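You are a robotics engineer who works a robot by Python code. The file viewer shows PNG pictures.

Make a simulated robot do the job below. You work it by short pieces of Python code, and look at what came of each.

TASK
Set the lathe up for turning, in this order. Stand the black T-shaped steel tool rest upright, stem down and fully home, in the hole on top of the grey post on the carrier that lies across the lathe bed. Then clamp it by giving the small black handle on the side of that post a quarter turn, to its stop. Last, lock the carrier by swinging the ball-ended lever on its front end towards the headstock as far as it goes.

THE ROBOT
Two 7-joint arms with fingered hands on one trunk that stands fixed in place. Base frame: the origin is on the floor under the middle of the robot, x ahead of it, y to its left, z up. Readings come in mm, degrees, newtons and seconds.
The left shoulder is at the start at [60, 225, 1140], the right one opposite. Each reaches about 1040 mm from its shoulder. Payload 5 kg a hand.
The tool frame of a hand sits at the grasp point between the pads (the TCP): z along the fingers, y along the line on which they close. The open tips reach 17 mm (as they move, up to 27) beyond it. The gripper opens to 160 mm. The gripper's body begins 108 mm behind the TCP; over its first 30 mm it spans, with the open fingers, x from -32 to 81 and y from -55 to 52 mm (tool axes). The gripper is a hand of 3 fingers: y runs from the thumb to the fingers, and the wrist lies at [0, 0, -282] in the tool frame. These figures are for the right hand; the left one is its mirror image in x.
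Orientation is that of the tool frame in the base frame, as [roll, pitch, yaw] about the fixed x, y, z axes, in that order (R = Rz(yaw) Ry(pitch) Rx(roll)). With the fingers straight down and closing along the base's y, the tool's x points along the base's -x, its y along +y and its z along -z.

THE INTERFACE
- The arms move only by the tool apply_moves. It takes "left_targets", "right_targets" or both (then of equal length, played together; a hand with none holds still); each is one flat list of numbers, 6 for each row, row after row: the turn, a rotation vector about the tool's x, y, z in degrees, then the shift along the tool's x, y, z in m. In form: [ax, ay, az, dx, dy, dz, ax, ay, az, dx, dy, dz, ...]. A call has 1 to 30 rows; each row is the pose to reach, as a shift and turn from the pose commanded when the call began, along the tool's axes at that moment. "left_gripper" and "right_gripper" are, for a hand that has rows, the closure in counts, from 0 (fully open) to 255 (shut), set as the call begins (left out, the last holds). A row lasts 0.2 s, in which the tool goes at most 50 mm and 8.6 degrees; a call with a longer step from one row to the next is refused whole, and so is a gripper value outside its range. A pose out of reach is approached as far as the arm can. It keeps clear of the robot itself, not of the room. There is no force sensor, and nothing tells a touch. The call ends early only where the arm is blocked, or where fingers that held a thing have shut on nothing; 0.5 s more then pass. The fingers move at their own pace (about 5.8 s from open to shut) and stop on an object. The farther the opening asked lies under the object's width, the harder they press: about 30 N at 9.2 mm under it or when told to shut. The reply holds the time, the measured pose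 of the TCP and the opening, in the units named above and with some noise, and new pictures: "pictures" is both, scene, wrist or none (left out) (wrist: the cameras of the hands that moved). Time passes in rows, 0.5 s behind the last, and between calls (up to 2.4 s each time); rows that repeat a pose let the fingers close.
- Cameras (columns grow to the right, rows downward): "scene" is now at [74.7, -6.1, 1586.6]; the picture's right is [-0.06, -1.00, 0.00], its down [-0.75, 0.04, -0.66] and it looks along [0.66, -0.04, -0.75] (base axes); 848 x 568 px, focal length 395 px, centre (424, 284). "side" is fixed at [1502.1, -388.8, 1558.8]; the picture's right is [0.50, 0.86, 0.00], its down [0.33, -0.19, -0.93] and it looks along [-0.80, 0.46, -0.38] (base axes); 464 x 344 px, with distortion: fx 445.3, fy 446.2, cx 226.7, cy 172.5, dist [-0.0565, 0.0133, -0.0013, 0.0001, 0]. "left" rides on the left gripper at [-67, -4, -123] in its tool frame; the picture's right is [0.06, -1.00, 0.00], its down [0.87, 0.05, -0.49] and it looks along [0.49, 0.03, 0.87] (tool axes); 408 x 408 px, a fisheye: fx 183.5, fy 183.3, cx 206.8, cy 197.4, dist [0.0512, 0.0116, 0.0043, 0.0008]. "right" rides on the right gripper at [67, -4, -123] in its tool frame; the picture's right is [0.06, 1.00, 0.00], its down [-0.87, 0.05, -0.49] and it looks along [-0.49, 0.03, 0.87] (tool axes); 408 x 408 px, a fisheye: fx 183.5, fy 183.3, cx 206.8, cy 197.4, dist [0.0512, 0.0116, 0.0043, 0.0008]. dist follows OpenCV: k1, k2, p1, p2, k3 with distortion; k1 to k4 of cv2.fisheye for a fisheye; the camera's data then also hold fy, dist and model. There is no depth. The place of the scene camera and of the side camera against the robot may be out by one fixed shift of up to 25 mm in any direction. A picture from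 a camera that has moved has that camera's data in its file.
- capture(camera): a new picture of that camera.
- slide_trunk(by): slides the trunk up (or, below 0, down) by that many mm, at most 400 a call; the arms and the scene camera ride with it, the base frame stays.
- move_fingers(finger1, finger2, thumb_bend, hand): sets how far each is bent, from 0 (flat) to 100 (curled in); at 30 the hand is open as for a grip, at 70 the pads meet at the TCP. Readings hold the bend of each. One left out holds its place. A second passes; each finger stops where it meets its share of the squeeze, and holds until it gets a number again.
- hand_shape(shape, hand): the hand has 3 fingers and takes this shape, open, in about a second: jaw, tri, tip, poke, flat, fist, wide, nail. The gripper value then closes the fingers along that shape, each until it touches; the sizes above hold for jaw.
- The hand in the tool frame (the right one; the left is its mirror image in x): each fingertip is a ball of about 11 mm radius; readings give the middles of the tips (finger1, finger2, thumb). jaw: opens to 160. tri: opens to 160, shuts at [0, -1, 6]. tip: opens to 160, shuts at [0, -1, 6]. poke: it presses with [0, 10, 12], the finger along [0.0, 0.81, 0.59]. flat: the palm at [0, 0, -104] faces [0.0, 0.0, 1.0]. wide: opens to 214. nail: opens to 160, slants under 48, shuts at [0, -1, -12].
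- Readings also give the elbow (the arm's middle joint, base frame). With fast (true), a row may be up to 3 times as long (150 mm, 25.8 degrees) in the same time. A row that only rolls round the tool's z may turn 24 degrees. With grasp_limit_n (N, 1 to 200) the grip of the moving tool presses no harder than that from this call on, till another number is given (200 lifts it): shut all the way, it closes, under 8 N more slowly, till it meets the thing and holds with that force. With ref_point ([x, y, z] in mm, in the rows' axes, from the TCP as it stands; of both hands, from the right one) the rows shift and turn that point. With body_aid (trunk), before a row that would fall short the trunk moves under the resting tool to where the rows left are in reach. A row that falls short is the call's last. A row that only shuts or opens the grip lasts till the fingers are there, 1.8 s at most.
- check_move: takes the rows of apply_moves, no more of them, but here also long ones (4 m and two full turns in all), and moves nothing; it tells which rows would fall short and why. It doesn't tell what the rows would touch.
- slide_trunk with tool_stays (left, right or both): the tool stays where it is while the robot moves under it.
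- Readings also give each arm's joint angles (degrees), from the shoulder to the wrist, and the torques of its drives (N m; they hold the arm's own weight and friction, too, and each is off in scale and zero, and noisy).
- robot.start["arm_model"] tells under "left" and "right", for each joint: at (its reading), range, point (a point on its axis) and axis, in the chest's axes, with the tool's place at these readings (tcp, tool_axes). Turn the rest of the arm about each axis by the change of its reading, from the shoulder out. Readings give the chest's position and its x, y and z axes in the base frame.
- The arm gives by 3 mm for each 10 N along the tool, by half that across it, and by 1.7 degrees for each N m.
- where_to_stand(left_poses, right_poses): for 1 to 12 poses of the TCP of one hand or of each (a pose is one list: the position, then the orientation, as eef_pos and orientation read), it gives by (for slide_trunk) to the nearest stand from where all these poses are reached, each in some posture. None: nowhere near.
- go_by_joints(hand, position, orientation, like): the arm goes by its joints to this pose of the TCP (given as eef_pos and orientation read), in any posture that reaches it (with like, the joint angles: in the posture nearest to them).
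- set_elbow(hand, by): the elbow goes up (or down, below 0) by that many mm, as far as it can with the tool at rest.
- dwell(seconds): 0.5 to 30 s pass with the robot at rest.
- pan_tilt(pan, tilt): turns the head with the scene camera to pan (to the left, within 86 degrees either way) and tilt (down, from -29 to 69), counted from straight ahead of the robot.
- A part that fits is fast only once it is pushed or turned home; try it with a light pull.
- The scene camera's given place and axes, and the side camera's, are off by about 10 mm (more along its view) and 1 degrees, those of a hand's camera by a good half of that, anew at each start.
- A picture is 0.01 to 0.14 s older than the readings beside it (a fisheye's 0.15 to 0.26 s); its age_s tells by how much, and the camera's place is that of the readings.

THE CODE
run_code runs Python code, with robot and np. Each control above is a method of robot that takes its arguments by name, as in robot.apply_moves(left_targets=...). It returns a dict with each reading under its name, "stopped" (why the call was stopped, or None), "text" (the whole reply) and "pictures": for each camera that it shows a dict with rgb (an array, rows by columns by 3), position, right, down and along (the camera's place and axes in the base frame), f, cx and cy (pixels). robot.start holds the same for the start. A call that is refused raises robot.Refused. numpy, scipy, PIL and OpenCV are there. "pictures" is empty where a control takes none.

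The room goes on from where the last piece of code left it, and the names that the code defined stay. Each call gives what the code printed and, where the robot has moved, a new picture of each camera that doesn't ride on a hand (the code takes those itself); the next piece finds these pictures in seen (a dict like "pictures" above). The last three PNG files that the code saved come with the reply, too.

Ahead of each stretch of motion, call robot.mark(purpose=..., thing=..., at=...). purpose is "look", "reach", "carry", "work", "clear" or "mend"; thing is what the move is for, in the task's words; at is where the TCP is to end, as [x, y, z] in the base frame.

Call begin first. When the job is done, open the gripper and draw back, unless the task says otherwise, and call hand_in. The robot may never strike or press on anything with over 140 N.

Request:
begin()

```text
The code runs in /workdir/runs/start0.
t: 0.0
left_eef_pos: [458.1, 370.1, 1309.5]
left_orientation: [180.0, 0.0, 179.9]
left_opening: 160.0
left_shape: jaw
left_bend: [30.0, 30.0, 30.0]
left_fingertips: [[-15.6, 91.6, 6.0], [15.4, 91.4, 6.4], [0.0, -92.3, 4.9]]
left_joint angles: [5.1, 1.7, 8.1, 82.4, -60.8, 119.2, 50.4]
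left_joint torques: [-4.09, -13.8, 3.72, -6.01, -0.08, -0.04, 0.06]
left_elbow: [107.0, 362.8, 1515.9]
right_eef_pos: [449.6, 2.8, 1295.4]
right_orientation: [179.9, -0.1, 179.9]
right_opening: 159.9
right_shape: jaw
right_bend: [30.0, 30.0, 30.0]
right_fingertips: [[14.9, 90.1, 7.2], [-15.3, 90.4, 7.4], [-0.5, -91.5, 4.0]]
right_joint angles: [-53.2, 21.3, -14.3, 80.1, -47.0, 112.4, -86.7]
right_joint torques: [-2.74, -16.48, 3.19, -6.69, -0.09, 0.0, -0.23]
right_elbow: [177.8, -216.7, 1526.3]
trunk travel left (down, up): [-528.0, 62.0]
chest position: [-0.6, 1.6, 1140.1]
chest axes: [[1.0, 0.0, -0.0001], [0.0, 1.0, -0.0001], [0.0001, 0.0001, 1.0]]
head pan, tilt: [-3.4, 48.5]
at 0 s; pictures: scene, side
```

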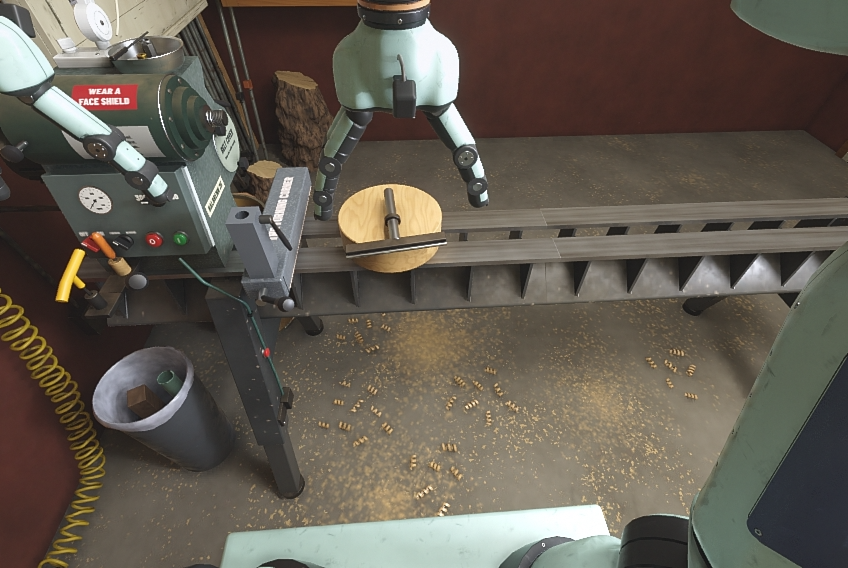

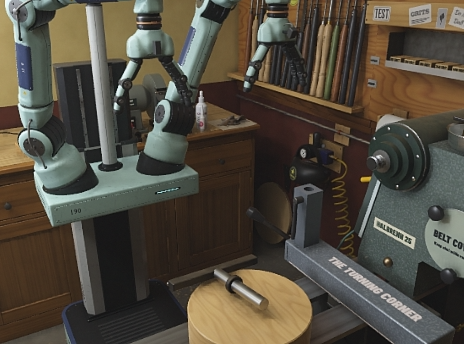

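```python
from PIL import Image
import cv2, json
print(robot.start.keys())
print(robot.start['arm_model'])
P={}
for c in ['scene','side','left','right']:
    r=robot.capture(camera=c)
    p=r['pictures'][c]; P[c]=p
    print(c,{k:v for k,v in p.items() if k!='rgb'})
def crop(p,box,s,name):
    im=Image.fromarray(p['rgb'] if isinstance(p,dict) else p).crop(box)
    im=im.resize((im.width*s,im.height*s),Image.BICUBIC); im.save(name)
crop(P['scene'],(200,150,470,330),5,'a.png')
crop(P['left'],(0,0,408,408),2,'b.png')
crop(P['right'],(0,0,408,408),2,'c.png')
```

```text
dict_keys(['stopped', 'text', 't', 'left_eef_pos', 'left_orientation', 'left_opening', 'left_shape', 'left_bend', 'left_fingertips', 'left_joint angles', 'left_joint torques', 'left_elbow', 'right_eef_pos', 'right_orientation', 'right_opening', 'right_shape', 'right_bend', 'right_fingertips', 'right_joint angles', 'right_joint torques', 'right_elbow', 'trunk travel left (down, up)', 'chest position', 'chest axes', 'head pan, tilt', 'pictures', 'arm_model'])
{'left': {'at': [5.07, 1.65, 8.12, 82.4, -60.84, 119.19, 50.36], 'range': [[-129.0, 129.0], [-84.0, 118.0], [-147.0, 147.0], [2.0, 147.0], [-164.0, 164.0], [-164.0, 164.0], [-172.0, 172.0]], 'point': [[59.9, 166.2, -160.3], [59.9, 224.7, 0.1], [63.4, 266.3, 113.2], [110.3, 361.0, 376.6], [218.6, 373.0, 425.9], [457.2, 369.7, 453.7], [457.2, 369.7, 383.7]], 'axis': [[0.0, 0.3428, 0.9394], [-0.0883, 0.9357, -0.3415], [-0.0287, -0.3451, -0.9382], [0.0533, 0.9367, -0.3462], [-0.9932, 0.0138, -0.1156], [-0.5526, 0.6668, 0.5001], [0.0, 0.0, 1.0]], 'slides': [False, False, False, False, False, False, False], 'tcp': [457.2, 369.7, 171.9], 'tool_axes': [[-1.0, -0.0001, 0.0], [-0.0001, 1.0, 0.0], [0.0, 0.0, -1.0]]}, 'right': {'at': [-53.2, 21.29, -14.3, 80.11, -46.99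, 112.4, -86.69], 'range': [[-129.0, 129.0], [-84.0, 118.0], [-147.0, 147.0], [2.0, 147.0], [-164.0, 164.0], [-164.0, 164.0], [-172.0, 172.0]], 'point': [[59.9, -166.4, -160.4], [59.9, -224.9, 0.1], [86.1, -230.5, 117.5], [176.0, -217.9, 386.5], [265.9, -151.4, 428.8], [449.7, 3.1, 437.5], [449.7, 3.2, 367.5]], 'axis': [[0.0, 0.343, -0.9394], [-0.8007, 0.5627, 0.2054], [0.2175, -0.0465, 0.975], [-0.6381, 0.7491, 0.178], [0.765, 0.643, 0.0362], [-0.0496, 0.865, -0.4993], [0.0, 0.001, -1.0]], 'slides': [False, False, False, False, False, False, False], 'tcp': [449.7, 3.4, 155.8], 'tool_axes': [[-1.0, 0.0004, 0.0], [0.0004, 1.0, 0.001], [0.0, 0.001, -1.0]]}}
scene {'position': array([  74.7,   -6.1, 1586.6]), 'right': array([-5.930e-02, -9.982e-01,  1.000e-04]), 'down': array([-0.7482,  0.0444, -0.662 ]), 'along': array([ 0.6608, -0.0393, -0.7495]), 'f': 395.3, 'cx': 424.0, 'cy': 284.0, 'age_s': 0.039}
side {'position': array([1502.1, -388.8, 1558.8]), 'right': array([0.5018, 0.865 , 0.    ]), 'down': array([ 0.3286, -0.1906, -0.925 ]), 'along': array([-0.8001,  0.4642, -0.3799]), 'f': 445.3, 'cx': 226.7, 'cy': 172.5, 'fy': 446.2, 'dist': array([-0.0565,  0.0133, -0.0013,  0.0001,  0.    ]), 'model': 'radial', 'age_s': 0.106}
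left {'position': array([ 523.9,  366.6, 1434.4]), 'right': array([-0.0607, -0.9982,  0.0013]), 'down': array([-0.8688,  0.0535,  0.4921]), 'along': array([-0.4913,  0.0287, -0.8705]), 'f': 183.5, 'cx': 206.8, 'cy': 197.4, 'fy': 183.3, 'dist': array([0.0512, 0.0116, 0.0043, 0.0008]), 'model': 'fisheye', 'age_s': 0.249}
right {'position': array([ 3.8300e+02, -1.1000e+00,  1.4177e+03]), 'right': array([-6.270e-02,  9.981e-01,  4.000e-04]), 'down': array([0.8693, 0.0544, 0.4914]), 'along': array([ 0.4904,  0.0311, -0.8709]), 'f': 183.5, 'cx': 206.8, 'cy': 197.4, 'fy': 183.3, 'dist': array([0.0512, 0.0116, 0.0043, 0.0008]), 'model': 'fisheye', 'age_s': 0.262}
at 0 s; pictures: a.png, b.png, c.png
```

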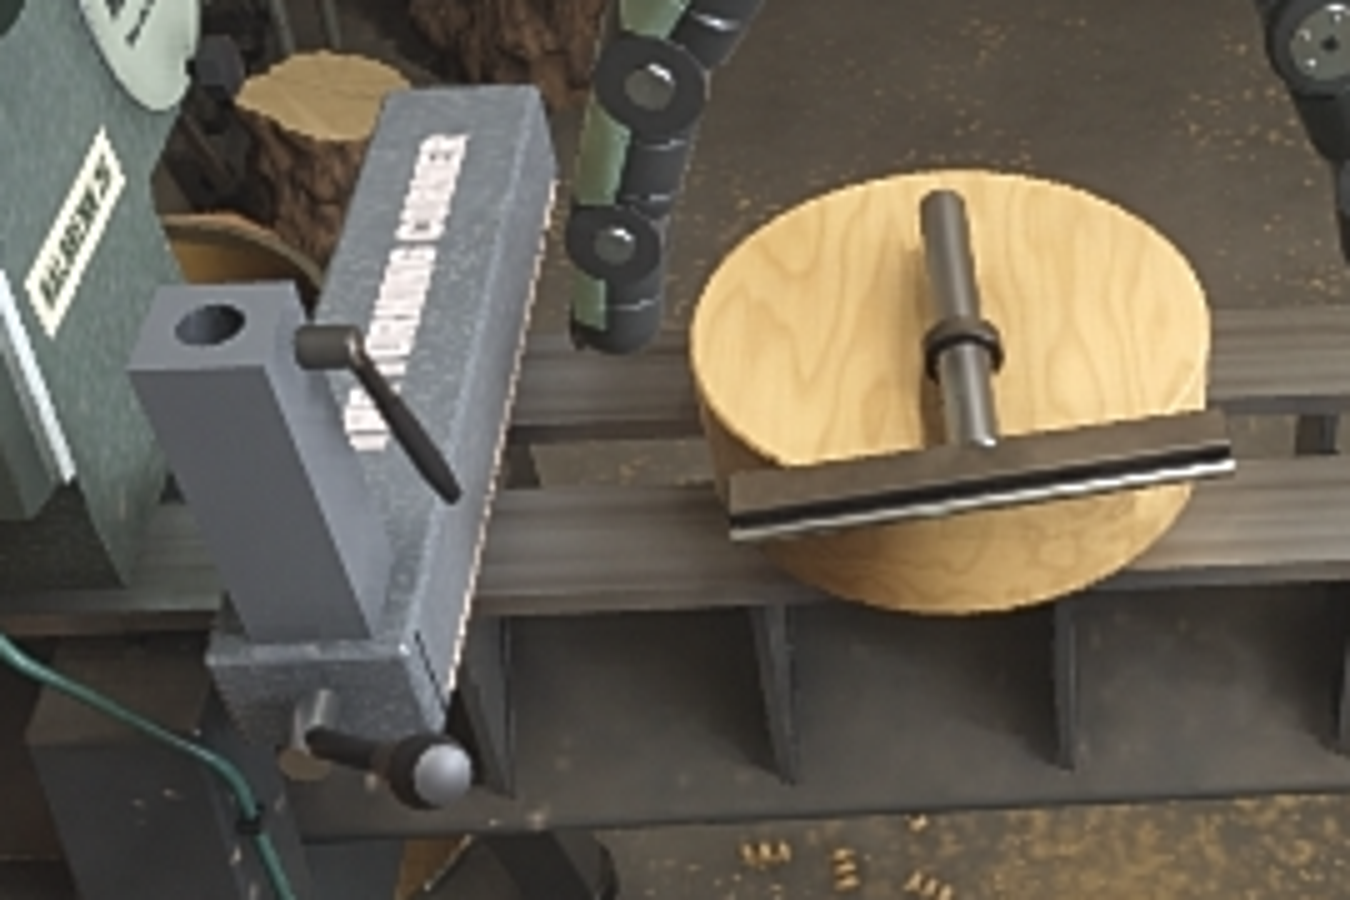

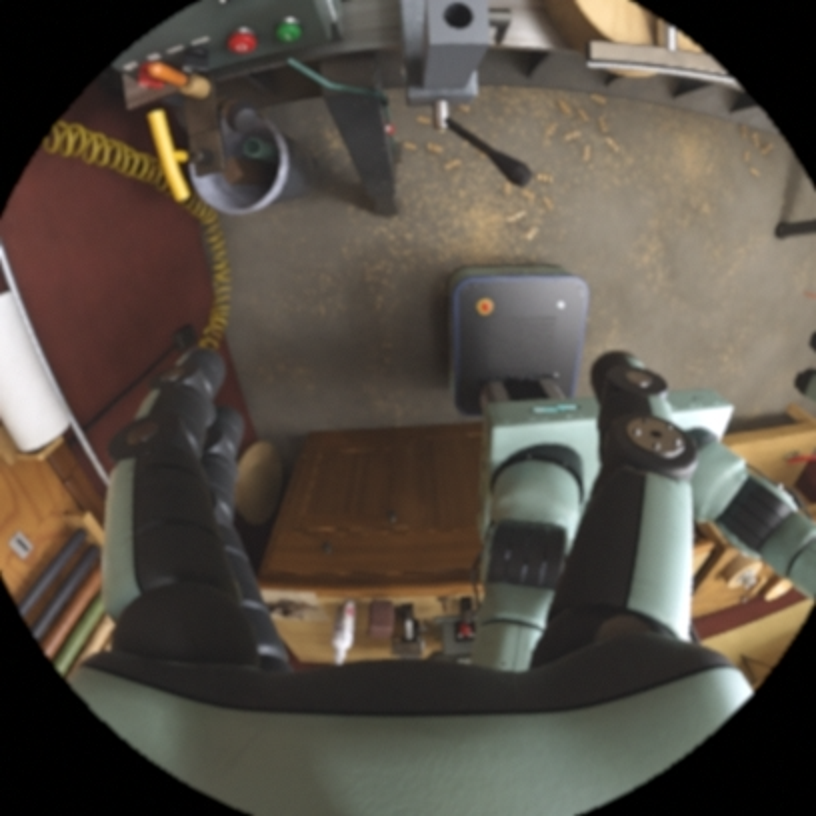

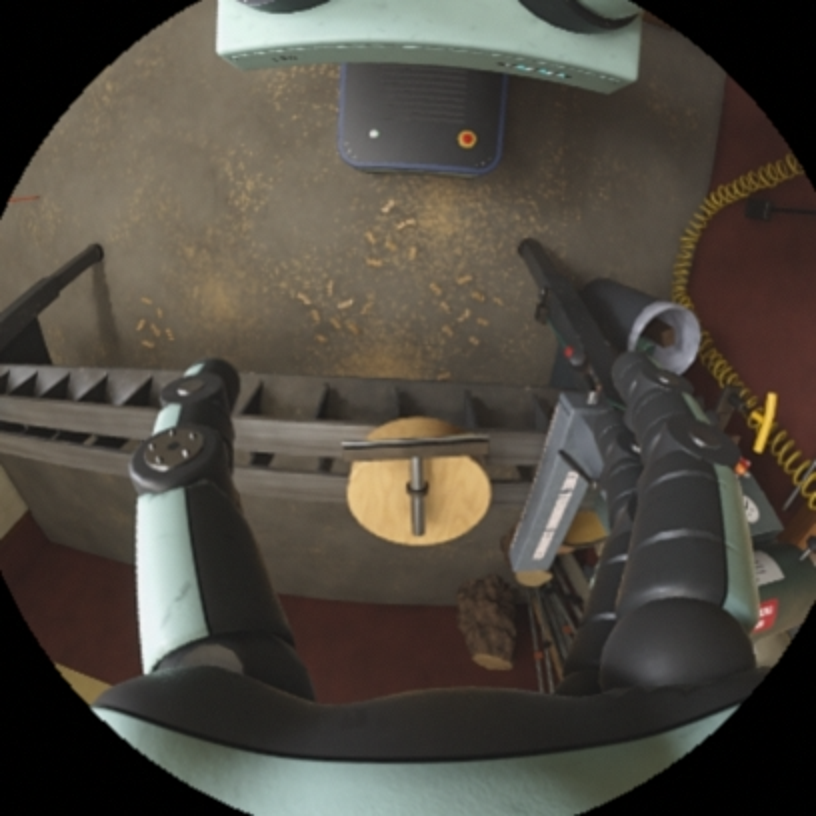

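```python
def avg(c,n=8):
    ims=[]
    for i in range(n):
        p=robot.capture(camera=c)['pictures'][c]; ims.append(p['rgb'].astype(float))
    p=dict(p); p['rgb']=np.clip(np.mean(ims,0)+.5,0,255).astype(np.uint8); return p
for c in ['scene','side','left','right']: P[c]=avg(c)
def crop(p,box,s,name,g=1.0):
    a=p['rgb'] if isinstance(p,dict) else p
    a=(255*(a/255.)**g).astype(np.uint8)
    im=Image.fromarray(a).crop(box)
    im=im.resize((im.width*s,im.height*s),Image.BICUBIC); im.save(name)
crop(P['side'],(170,170,350,344),7,'a.png',0.6)
crop(P['left'],(180,0,380,110),7,'b.png',0.8)
crop(P['right'],(160,180,320,300),8,'c.png',0.8)
```

```text
at 0 s; pictures: a.png, b.png, c.png
```

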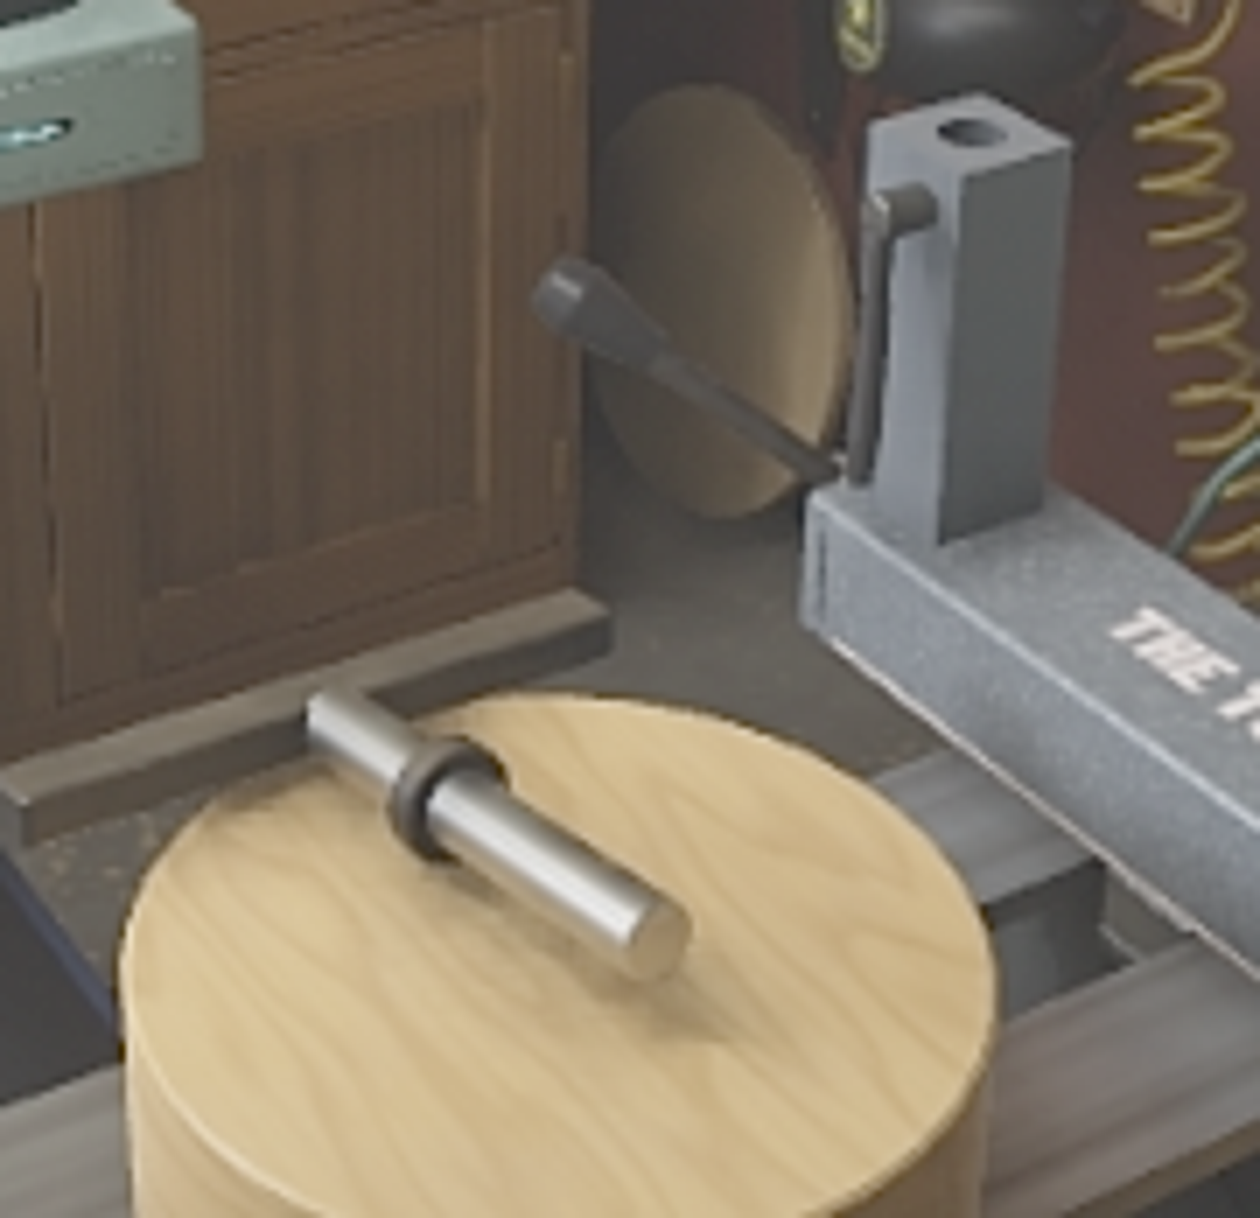

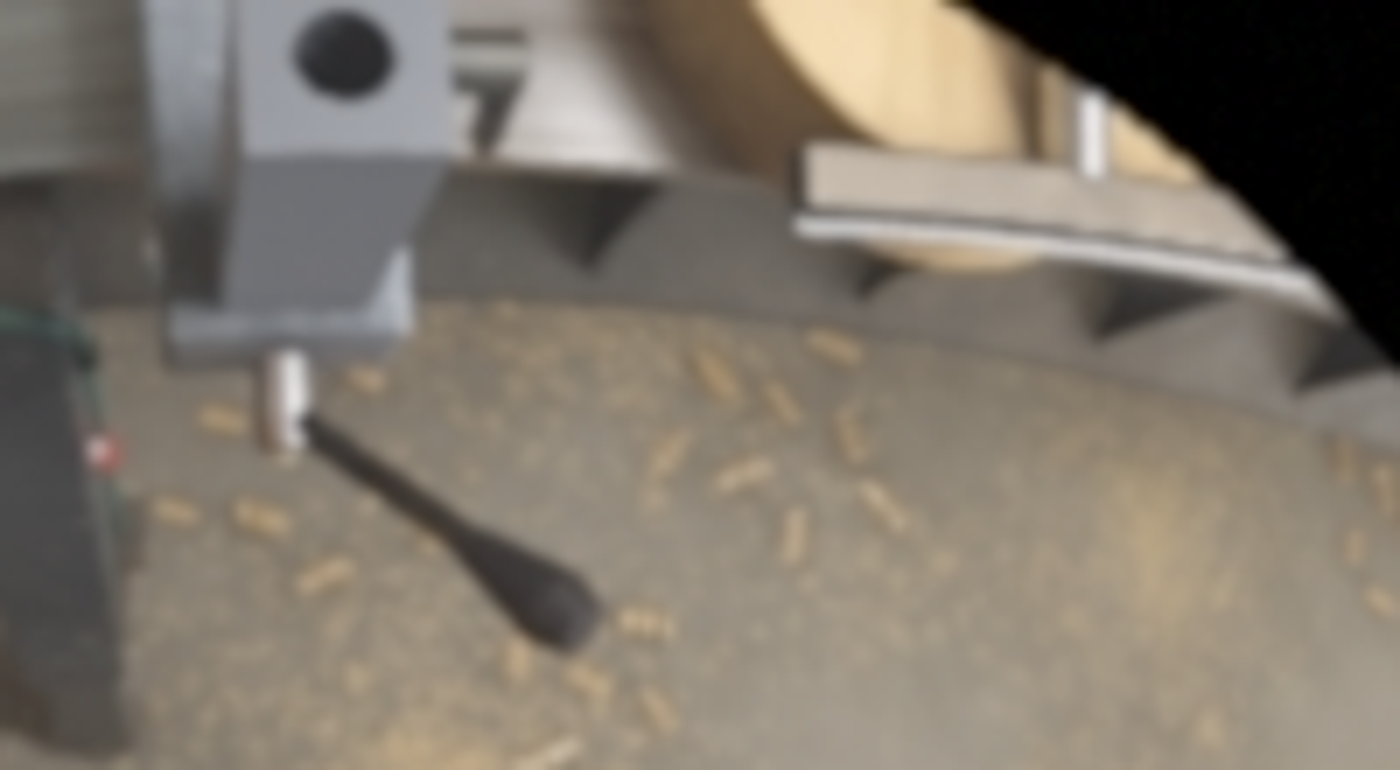

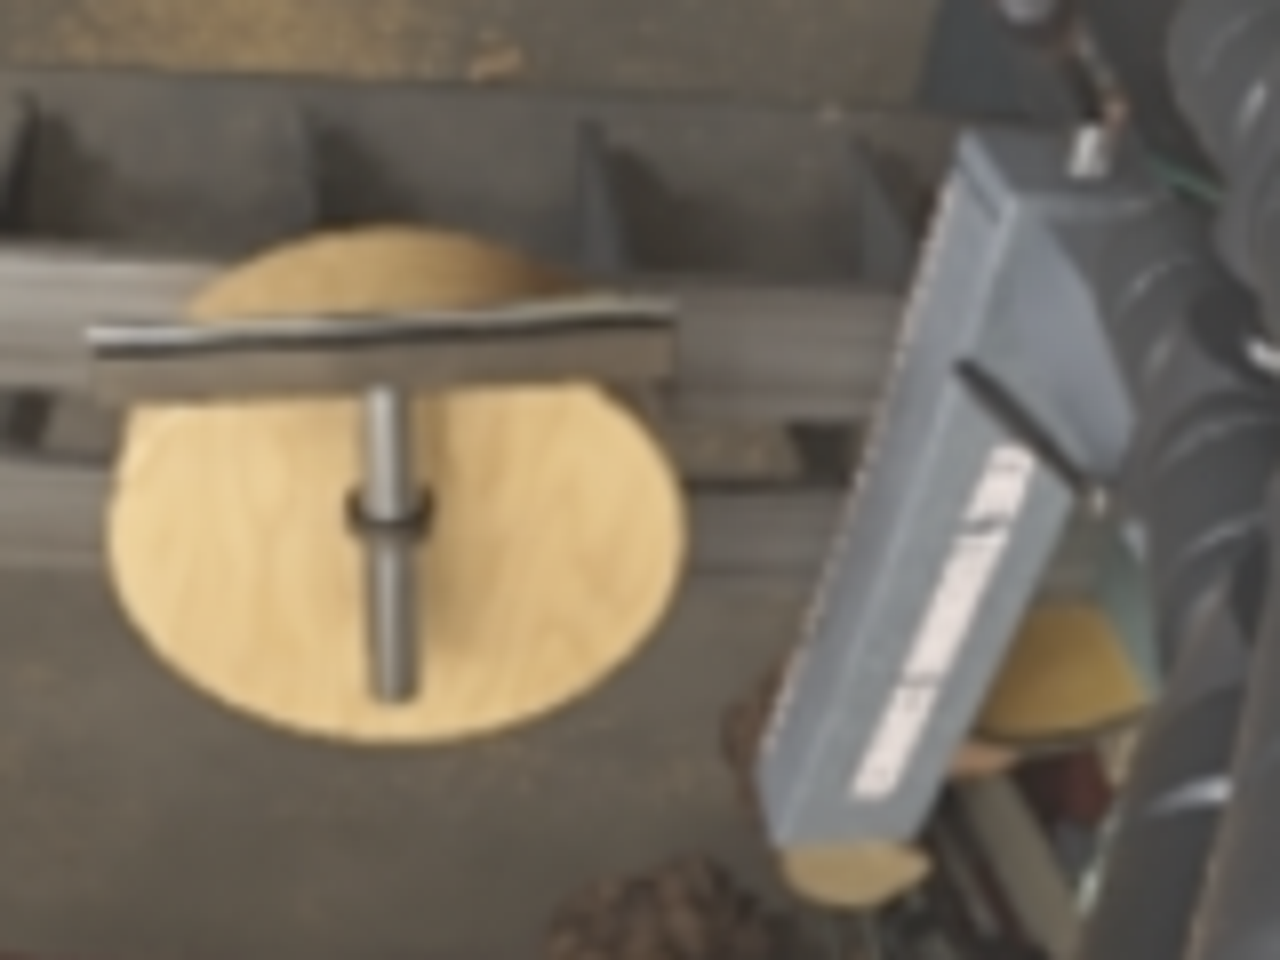

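```python
crop(P['scene'],(215,190,325,320),10,'a.png',0.7)
crop(P['scene'],(330,175,460,280),10,'b.png',0.7)
crop(P['side'],(160,240,290,330),10,'c.png',0.55)
```

```text
at 0 s; pictures: a.png, b.png, c.png
```

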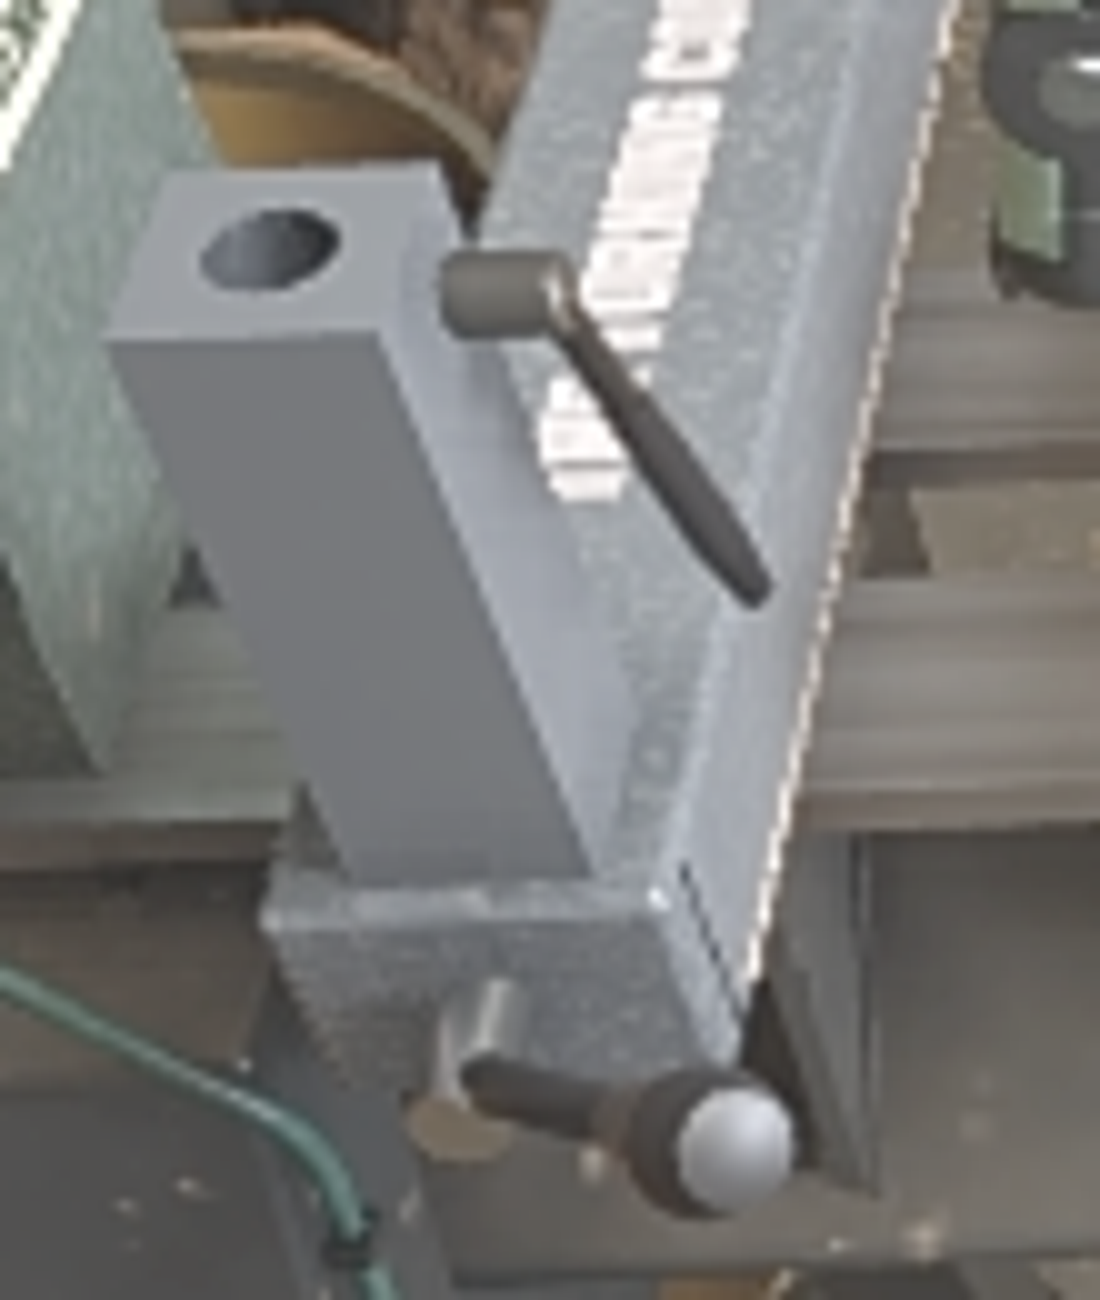

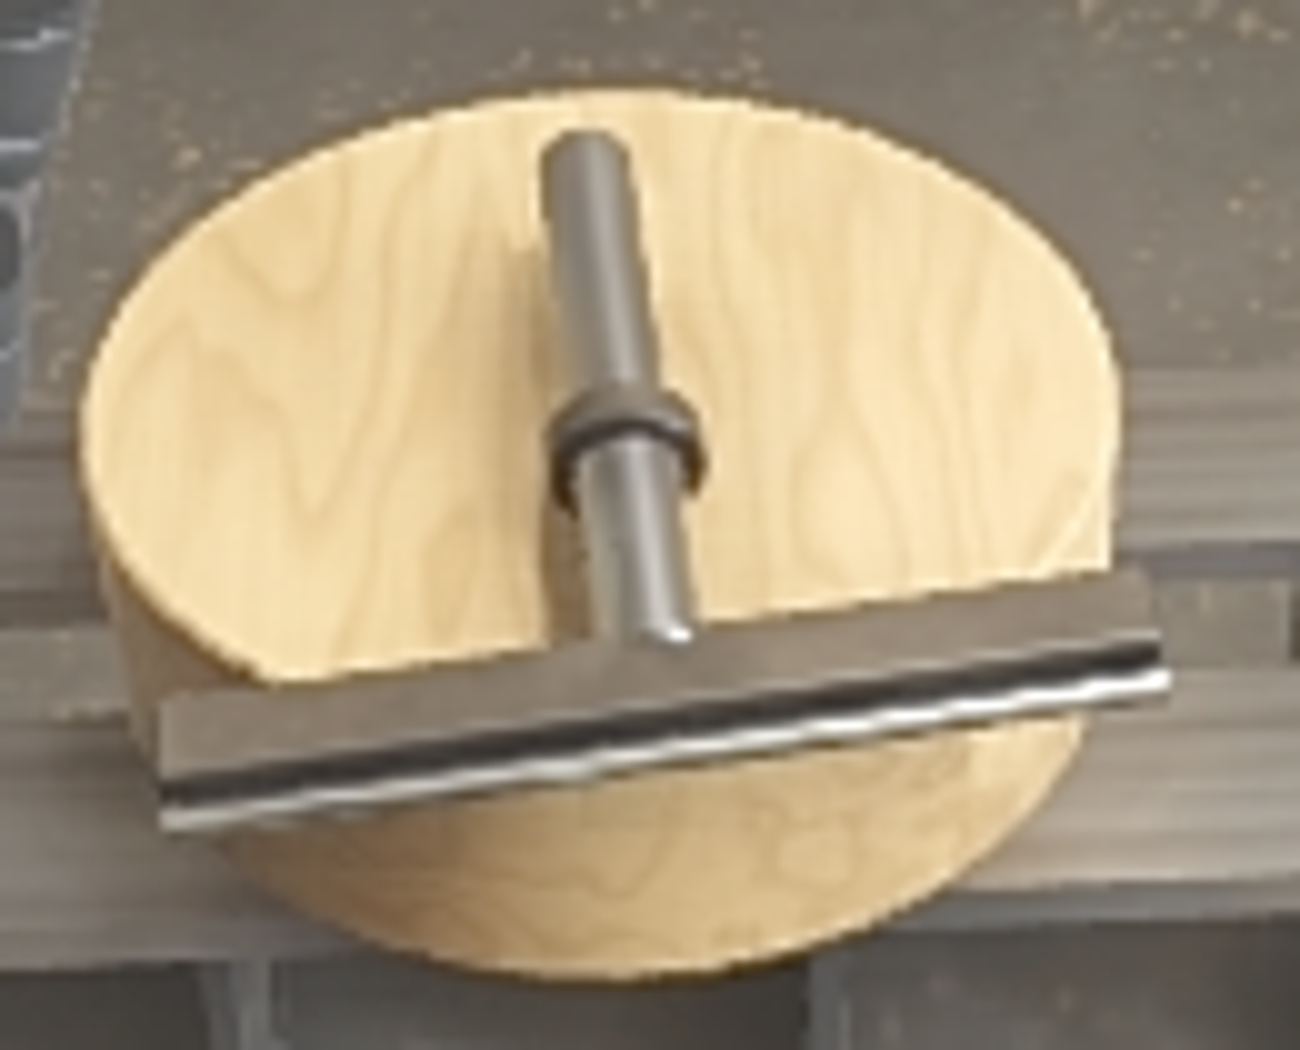

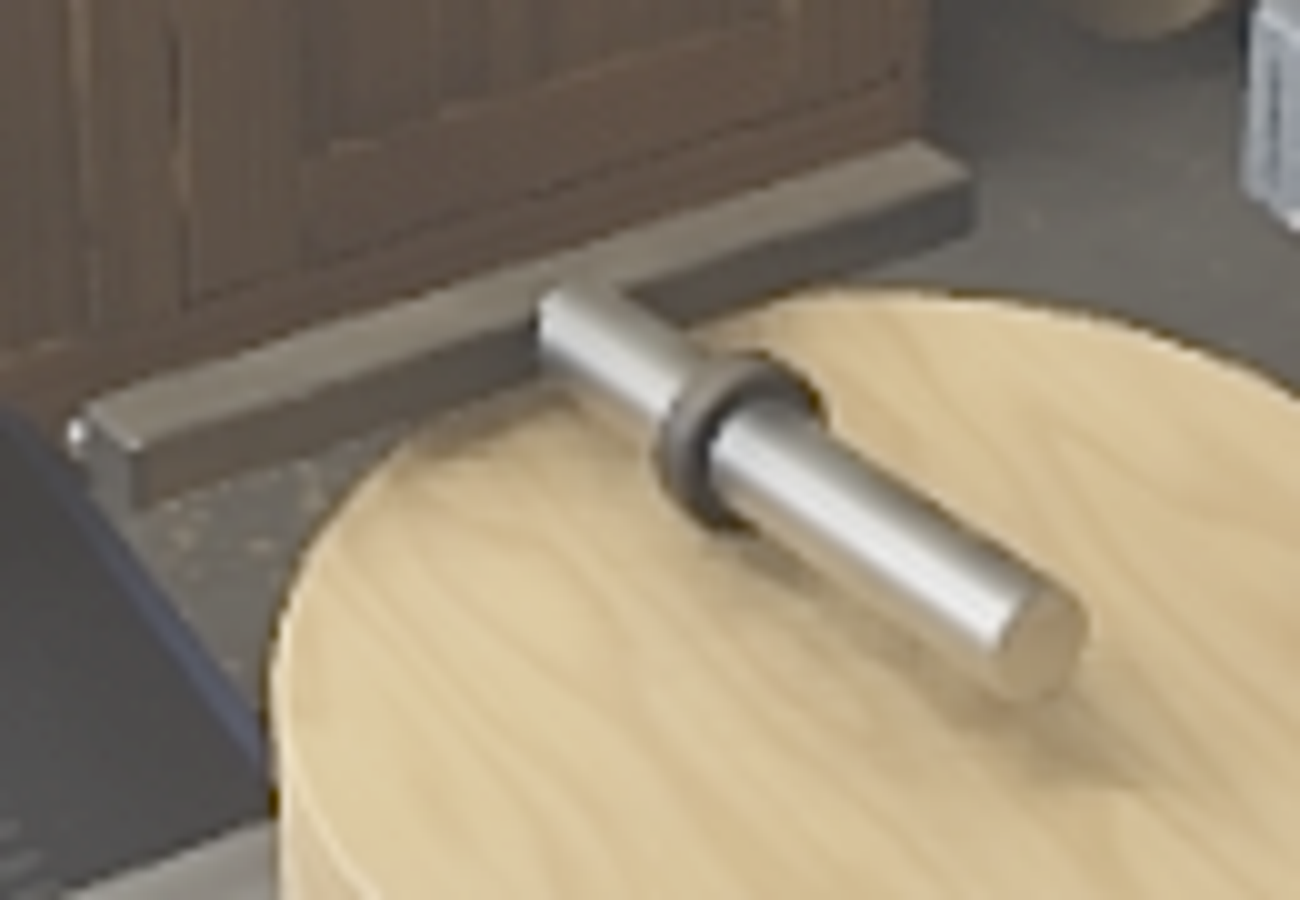

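```python
from scipy.spatial.transform import Rotation as Rot
from scipy.optimize import least_squares
from PIL import ImageDraw
np.set_printoptions(precision=2,suppress=True,linewidth=150)
def camR(p):
    M=np.array([p['right'],p['down'],p['along']]).T
    U,S,Vt=np.linalg.svd(M); return U@Vt
def proj(p,X,d=None):
    X=np.atleast_2d(np.array(X,float)); R=camR(p); C=np.array(p['position'],float)
    if d is not None:
        C=C+R@d[3:6]; R=R@Rot.from_rotvec(np.radians(d[:3])).as_matrix()
    Y=(X-C)@R
    fx=p['f']; fy=p.get('fy',fx); m=p.get('model')
    if m=='fisheye':
        r=np.hypot(Y[:,0],Y[:,1]); th=np.arctan2(r,Y[:,2]); k=p['dist']
        td=th*(1+k[0]*th**2+k[1]*th**4+k[2]*th**6+k[3]*th**8)
        x=Y[:,0]/r*td; y=Y[:,1]/r*td
    else:
        x=Y[:,0]/Y[:,2]; y=Y[:,1]/Y[:,2]
        if m=='radial':
            k1,k2,p1,p2,k3=p['dist']; r2=x*x+y*y; g=1+k1*r2+k2*r2**2+k3*r2**3
            x,y=x*g+2*p1*x*y+p2*(r2+2*x*x), y*g+p1*(r2+2*y*y)+2*p2*x*y
    return np.c_[fx*x+p['cx'],fy*y+p['cy']]
def pose(r,h):
    return np.array(r[h+'_eef_pos'],float), Rot.from_euler('xyz',r[h+'_orientation'],degrees=True).as_matrix()
def tips(r,h):
    t,R=pose(r,h); return t+np.array(r[h+'_fingertips'])@R.T
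def overlay(p,box,s,name,pts=None,lines=None,d=None,g=0.7):
    a=(255*(p['rgb']/255.)**g).astype(np.uint8)
    im=Image.fromarray(a).crop(box); im=im.resize((im.width*s,im.height*s),Image.BICUBIC)
    D=ImageDraw.Draw(im)
    if pts is not None:
        for u in (proj(p,pts,d)-box[:2])*s: D.ellipse([u[0]-3,u[1]-3,u[0]+3,u[1]+3],fill=(255,0,0))
    for L in lines or []:
        u=(proj(p,L,d)-box[:2])*s; D.line([tuple(x) for x in u],fill=(0,255,0),width=1)
    im.save(name)
def circ(c,n,r,N=40):
    n=np.array(n,float); n/=np.linalg.norm(n); a=np.cross(n,[0.3,0.5,0.81]); a/=np.linalg.norm(a); b=np.cross(n,a)
    t=np.linspace(0,2*np.pi,N+1); return np.array(c)+r*(np.outer(np.cos(t),a)+np.outer(np.sin(t),b))
r0=robot.capture(camera='scene'); print(r0['text'])
T=np.r_[tips(robot.start,'left'),tips(robot.start,'right')]
overlay(P['scene'],(100,130,520,240),4,'a.png',T,[circ(t,t-P['scene']['position'],11) for t in T])
overlay(P['side'],(100,40,300,130),8,'b.png',T,[circ(t,t-P['side']['position'],11) for t in T])
overlay(P['right'],(60,150,380,260),5,'c.png',T[3:],[circ(t,t-P['right']['position'],11) for t in T[3:]])
```

```text
taken
at 0 s; pictures: a.png, b.png, c.png
```

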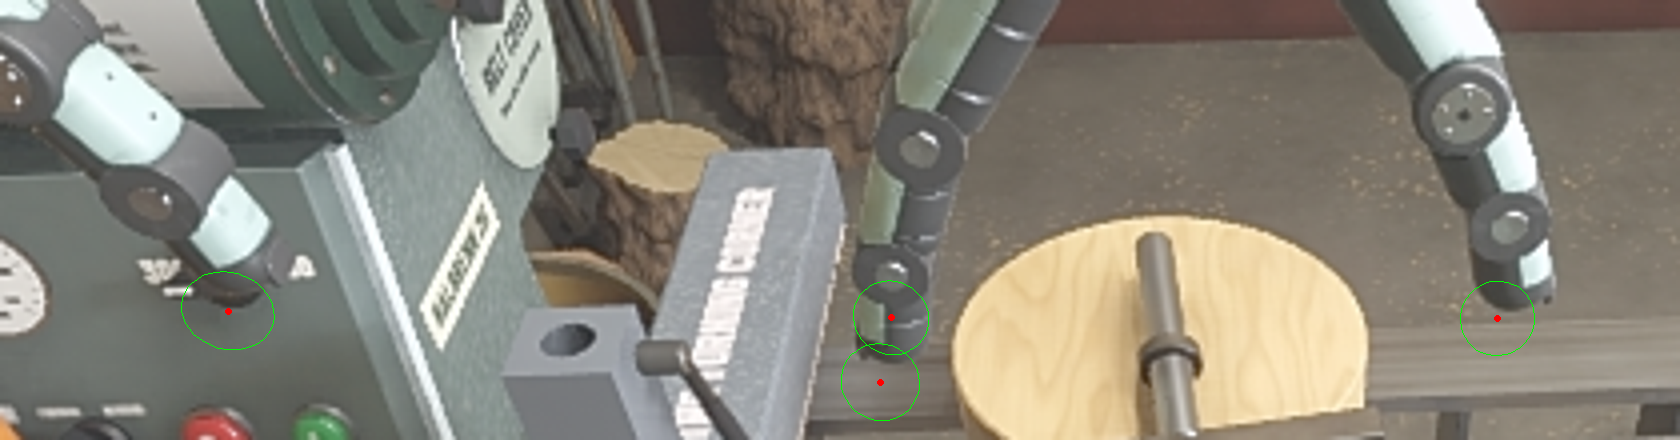

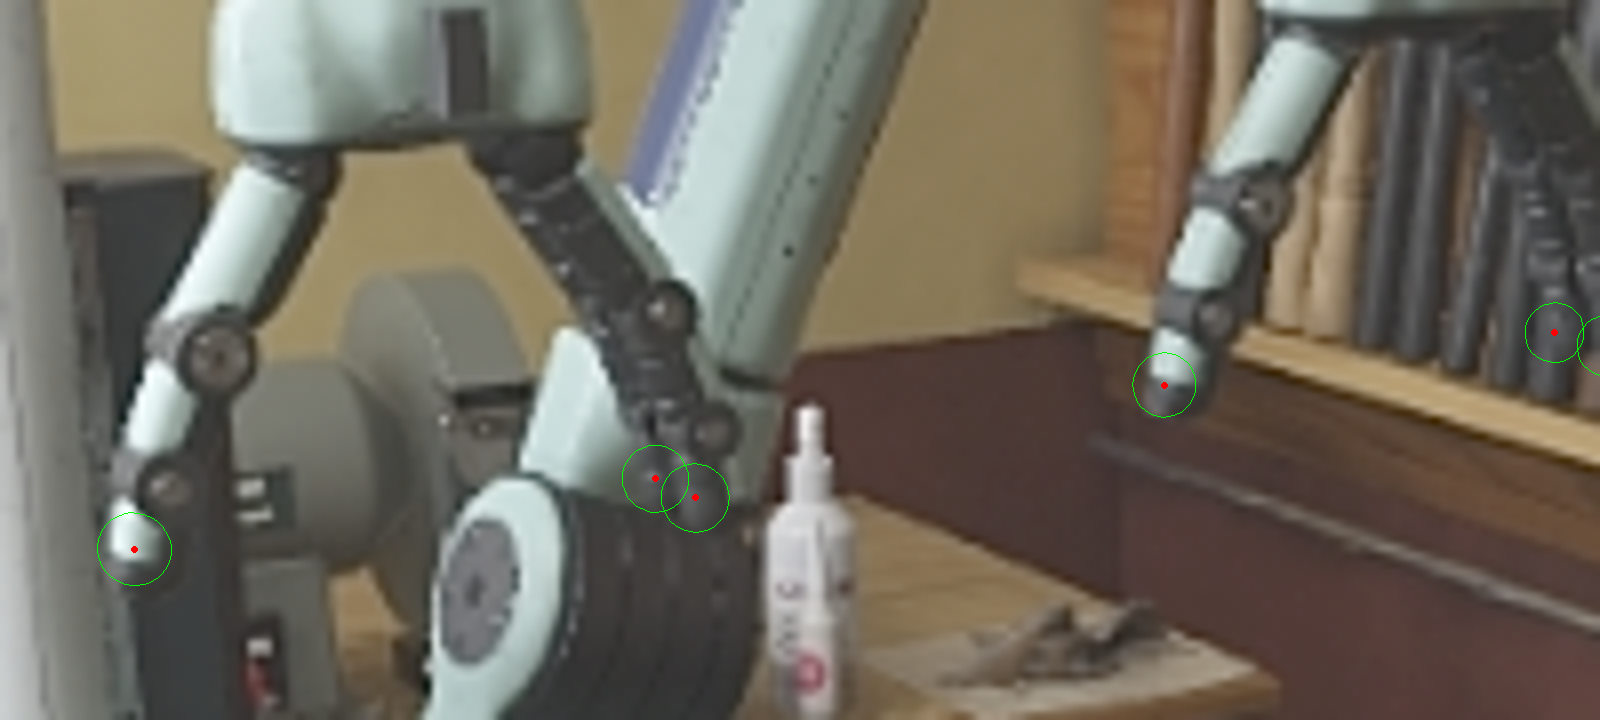

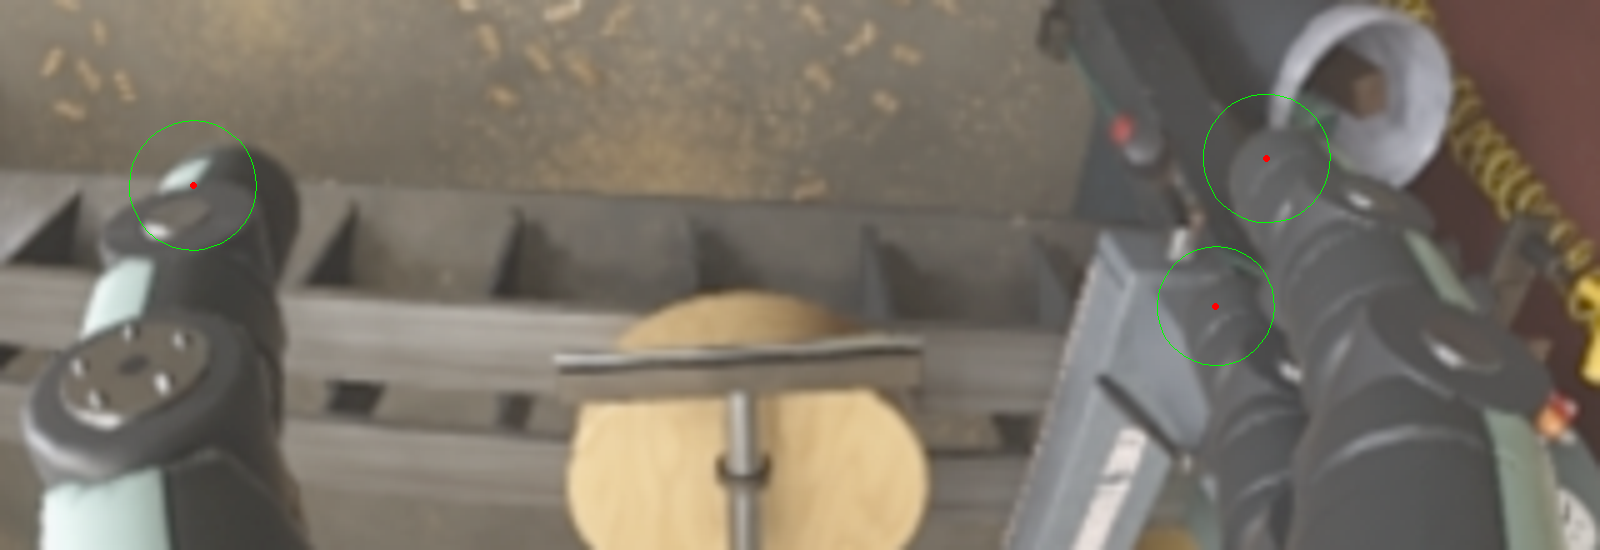

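```python
OBS=[] # (picture, camname, pointname, uv, sigma)
def add(p,c,o,s,d,sig=0.6):
    for k,v in d.items(): OBS.append((p,c,k,np.array(o)+np.array(v[:2])/s,v[2] if len(v)>2 else sig))
add(P['scene'],'scene',(215,190),10,dict(Tmp=(108,343),Tmm=(381,331),Tpm=(437,162),Tpp=(172,172),hole=(270,249),Bmp=(348,885),Bmm=(594,876),htip=(757,597,1),ball=(722,1146,1.5),shaft=(458,1128,1)),0.4)
add(P['side'],'side',(170,170),7,dict(Tmm=(868,127),Tpm=(962,178),Tpp=(1072,145),Tmp=(978,93),hole=(972,132),htip=(858,485,1),ball=(570,297,1)),0.4)
add(P['left'],'left',(180,0),7,dict(hole=(345,54),Tmp=(243,157),Tmm=(447,155),Bmp=(222,308),Bmm=(368,310),shaft=(287,450,1),ball=(557,608,1),htip=(485,148,1),bpS=(806,145),bpT=(806,208),rodp=(797,225,1)))
add(P['right'],'right',(160,180),8,dict(rodm=(88,335),rodp=(677,305),bmS=(98,405),bpS=(668,380),collar=(390,513),stip=(393,688,1),htip=(962,366),shaft=(1092,135,1)))
add(P['scene'],'scene',(330,175),10,dict(rodp=(162,820),rodm=(1170,685),bpS=(160,700),bpT=(160,778),bmS=(1143,566),bmT=(1160,640),collar=(628,455),stip=(585,160,1)),0.5)
add(P['side'],'side',(160,240),10,dict(bmS=(135,448),bmT=(88,405),bpS=(972,175),bpT=(918,138),rodm=(78,435),stip=(1040,648),collar=(740,440)),0.5)
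KN={'Lf1':T[0],'Lf2':T[1],'Lt':T[2],'Rf1':T[3],'Rf2':T[4],'Rt':T[5]}
add(P['scene'],'scene',(100,130),4,dict(Lt=(237,268),Rf1=(893,324),Rt=(1513,274)),1.5)
add(P['side'],'side',(100,40),8,dict(Rt=(138,560),Rf1=(655,485),Rf2=(695,503),Lt=(1175,390)),1)
add(P['right'],'right',(60,150),5,dict(Rt=(237,207),Rf1=(1290,187),Rf2=(1222,325)),2.5)
add(P['left'],'left',(0,0),2,dict(Lt=(616,377),Lf1=(200,374)),2.5)
CAMS=['scene','side','left','right']
def BA(verbose=True,zfix={}):
    names=sorted({o[2] for o in OBS if o[2] not in KN})
    x0=np.r_[np.zeros(27),np.concatenate([X.get(n,[650,150,1000]) for n in names])]
    groups={}
    for p,c,k,uv,s in OBS: groups.setdefault(id(p),[p,c,[]])[2].append((k,uv,s))
    def un(x):
        D={c:x[6*i:6*i+6].copy() for i,c in enumerate(CAMS)}
        for c in ['scene','side']: D[c][3:]+=camR(P[c]).T@x[24:27]
        Xs=dict(zip(names,x[27:].reshape(-1,3))); Xs.update(KN); return D,Xs
    def res(x):
        D,Xs=un(x); r=[]
        for p,c,L in groups.values():
            r.append(((proj(p,[Xs[l[0]] for l in L],D[c])-[l[1] for l in L])/np.array([l[2] for l in L])[:,None]).ravel())
        for i,c in enumerate(CAMS):
            r.append(x[6*i:6*i+6]/(np.array([.7,.7,.7,6,6,10])*(1 if i<2 else .55)))
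        r.append(x[24:27]/12)
        r.append([(Xs[n][2]-4)/4 for n in names if n.startswith('fl')])
        r.append([(Xs[n][2]-Xs['hole'][2])/.2 for n in ['Tmp','Tmm','Tpp','Tpm']])
        r.append((Xs['Tmp']-Xs['Bmp'])[:2]/.3); r.append((Xs['Tmm']-Xs['Bmm'])[:2]/.3)
        return np.concatenate(r)
    s=least_squares(res,x0,loss='soft_l1',f_scale=2)
    D,Xs=un(s.x); cov=np.linalg.inv(s.jac.T@s.jac); sd=np.sqrt(np.diag(cov))[27:].reshape(-1,3)
    if verbose:
        print('cost',s.cost,len(s.fun)-len(s.x)); print(D, s.x[24:27])
        for n,e in zip(names,sd):
            if not n.startswith('fl'): print(n,Xs[n],e)
        for p,c,k,uv,sg in OBS:
            e=proj(p,Xs[k],D[c])[0]-uv
            if np.linalg.norm(e)>2*sg: print('  res',c,k,e)
    return D,Xs
X={}
D,X=BA()
def ortho(p,d,xr,yr,z,res):
    xs=np.arange(xr[1],xr[0],-res); ys=np.arange(yr[1],yr[0],-res)
    G=np.stack(np.meshgrid(xs,ys,indexing='ij'),-1); W=np.c_[G.reshape(-1,2),np.full(G.shape[0]*G.shape[1],z)]
    uv=(proj(p,W,d)-.5).reshape(len(xs),len(ys),2).astype(np.float32)
    return cv2.remap(p['rgb'],uv[...,0],uv[...,1],cv2.INTER_CUBIC)
O={c:ortho(P[c],D[c],(300,1400),(-1400,600),4,4) for c in ['scene','left','right']}
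Image.fromarray(np.vstack(list(O.values()))).resize((1000,1650)).save('a.png')
```

```text
cost 27.636213800858535 80
{'scene': array([ 0.29,  0.58, -0.14, -9.69, 15.61,  2.96]), 'side': array([ 0.05, -0.21,  0.42,  0.87, -1.18,  5.57]), 'left': array([-0.29,  0.21,  0.18,  1.35, -4.31, -6.36]), 'right': array([ 0.05, -0.27, -0.2 , -4.31, -3.23, -2.9 ])} [-8.28  7.04 -5.7 ]
Bmm [675.24 288.55 931.21] [2.16 1.55 3.37]
Bmp [674.72 340.37 932.75] [2.2  1.67 3.49]
Tmm [ 675.25  288.5  1083.93] [2.14 1.52 2.26]
Tmp [ 674.73  340.24 1083.96] [2.18 1.64 2.26]
Tpm [ 728.57  288.57 1083.95] [2.42 1.65 2.26]
Tpp [ 727.95  340.42 1083.96] [2.47 1.78 2.27]
ball [560.99 233.09 975.22] [2.58 2.14 3.41]
bmS [756.11 -92.93 976.  ] [2.89 2.04 2.58]
bmT [733.64 -94.41 973.57] [2.88 2.05 2.57]
bpS [740.12 133.05 960.52] [2.52 1.77 2.66]
bpT [717.07 132.27 958.21] [2.49 1.77 2.66]
collar [811.34  25.33 968.86] [2.93 1.98 2.73]
hole [ 701.74  314.75 1083.97] [2.24 1.61 2.26]
htip [723.79 252.9  967.29] [2.77 2.08 3.23]
rodm [729.74 -96.57 963.76] [2.79 2.04 2.58]
rodp [712.14 132.47 949.42] [3.53 1.87 4.05]
shaft [632.16 317.8  899.9 ] [3.73 2.59 5.55]
stip [913.75  33.57 980.33] [3.56 2.43 3.14]
  res right shaft [ 0.82 -4.08]
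at 0 s; pictures: a.png
```

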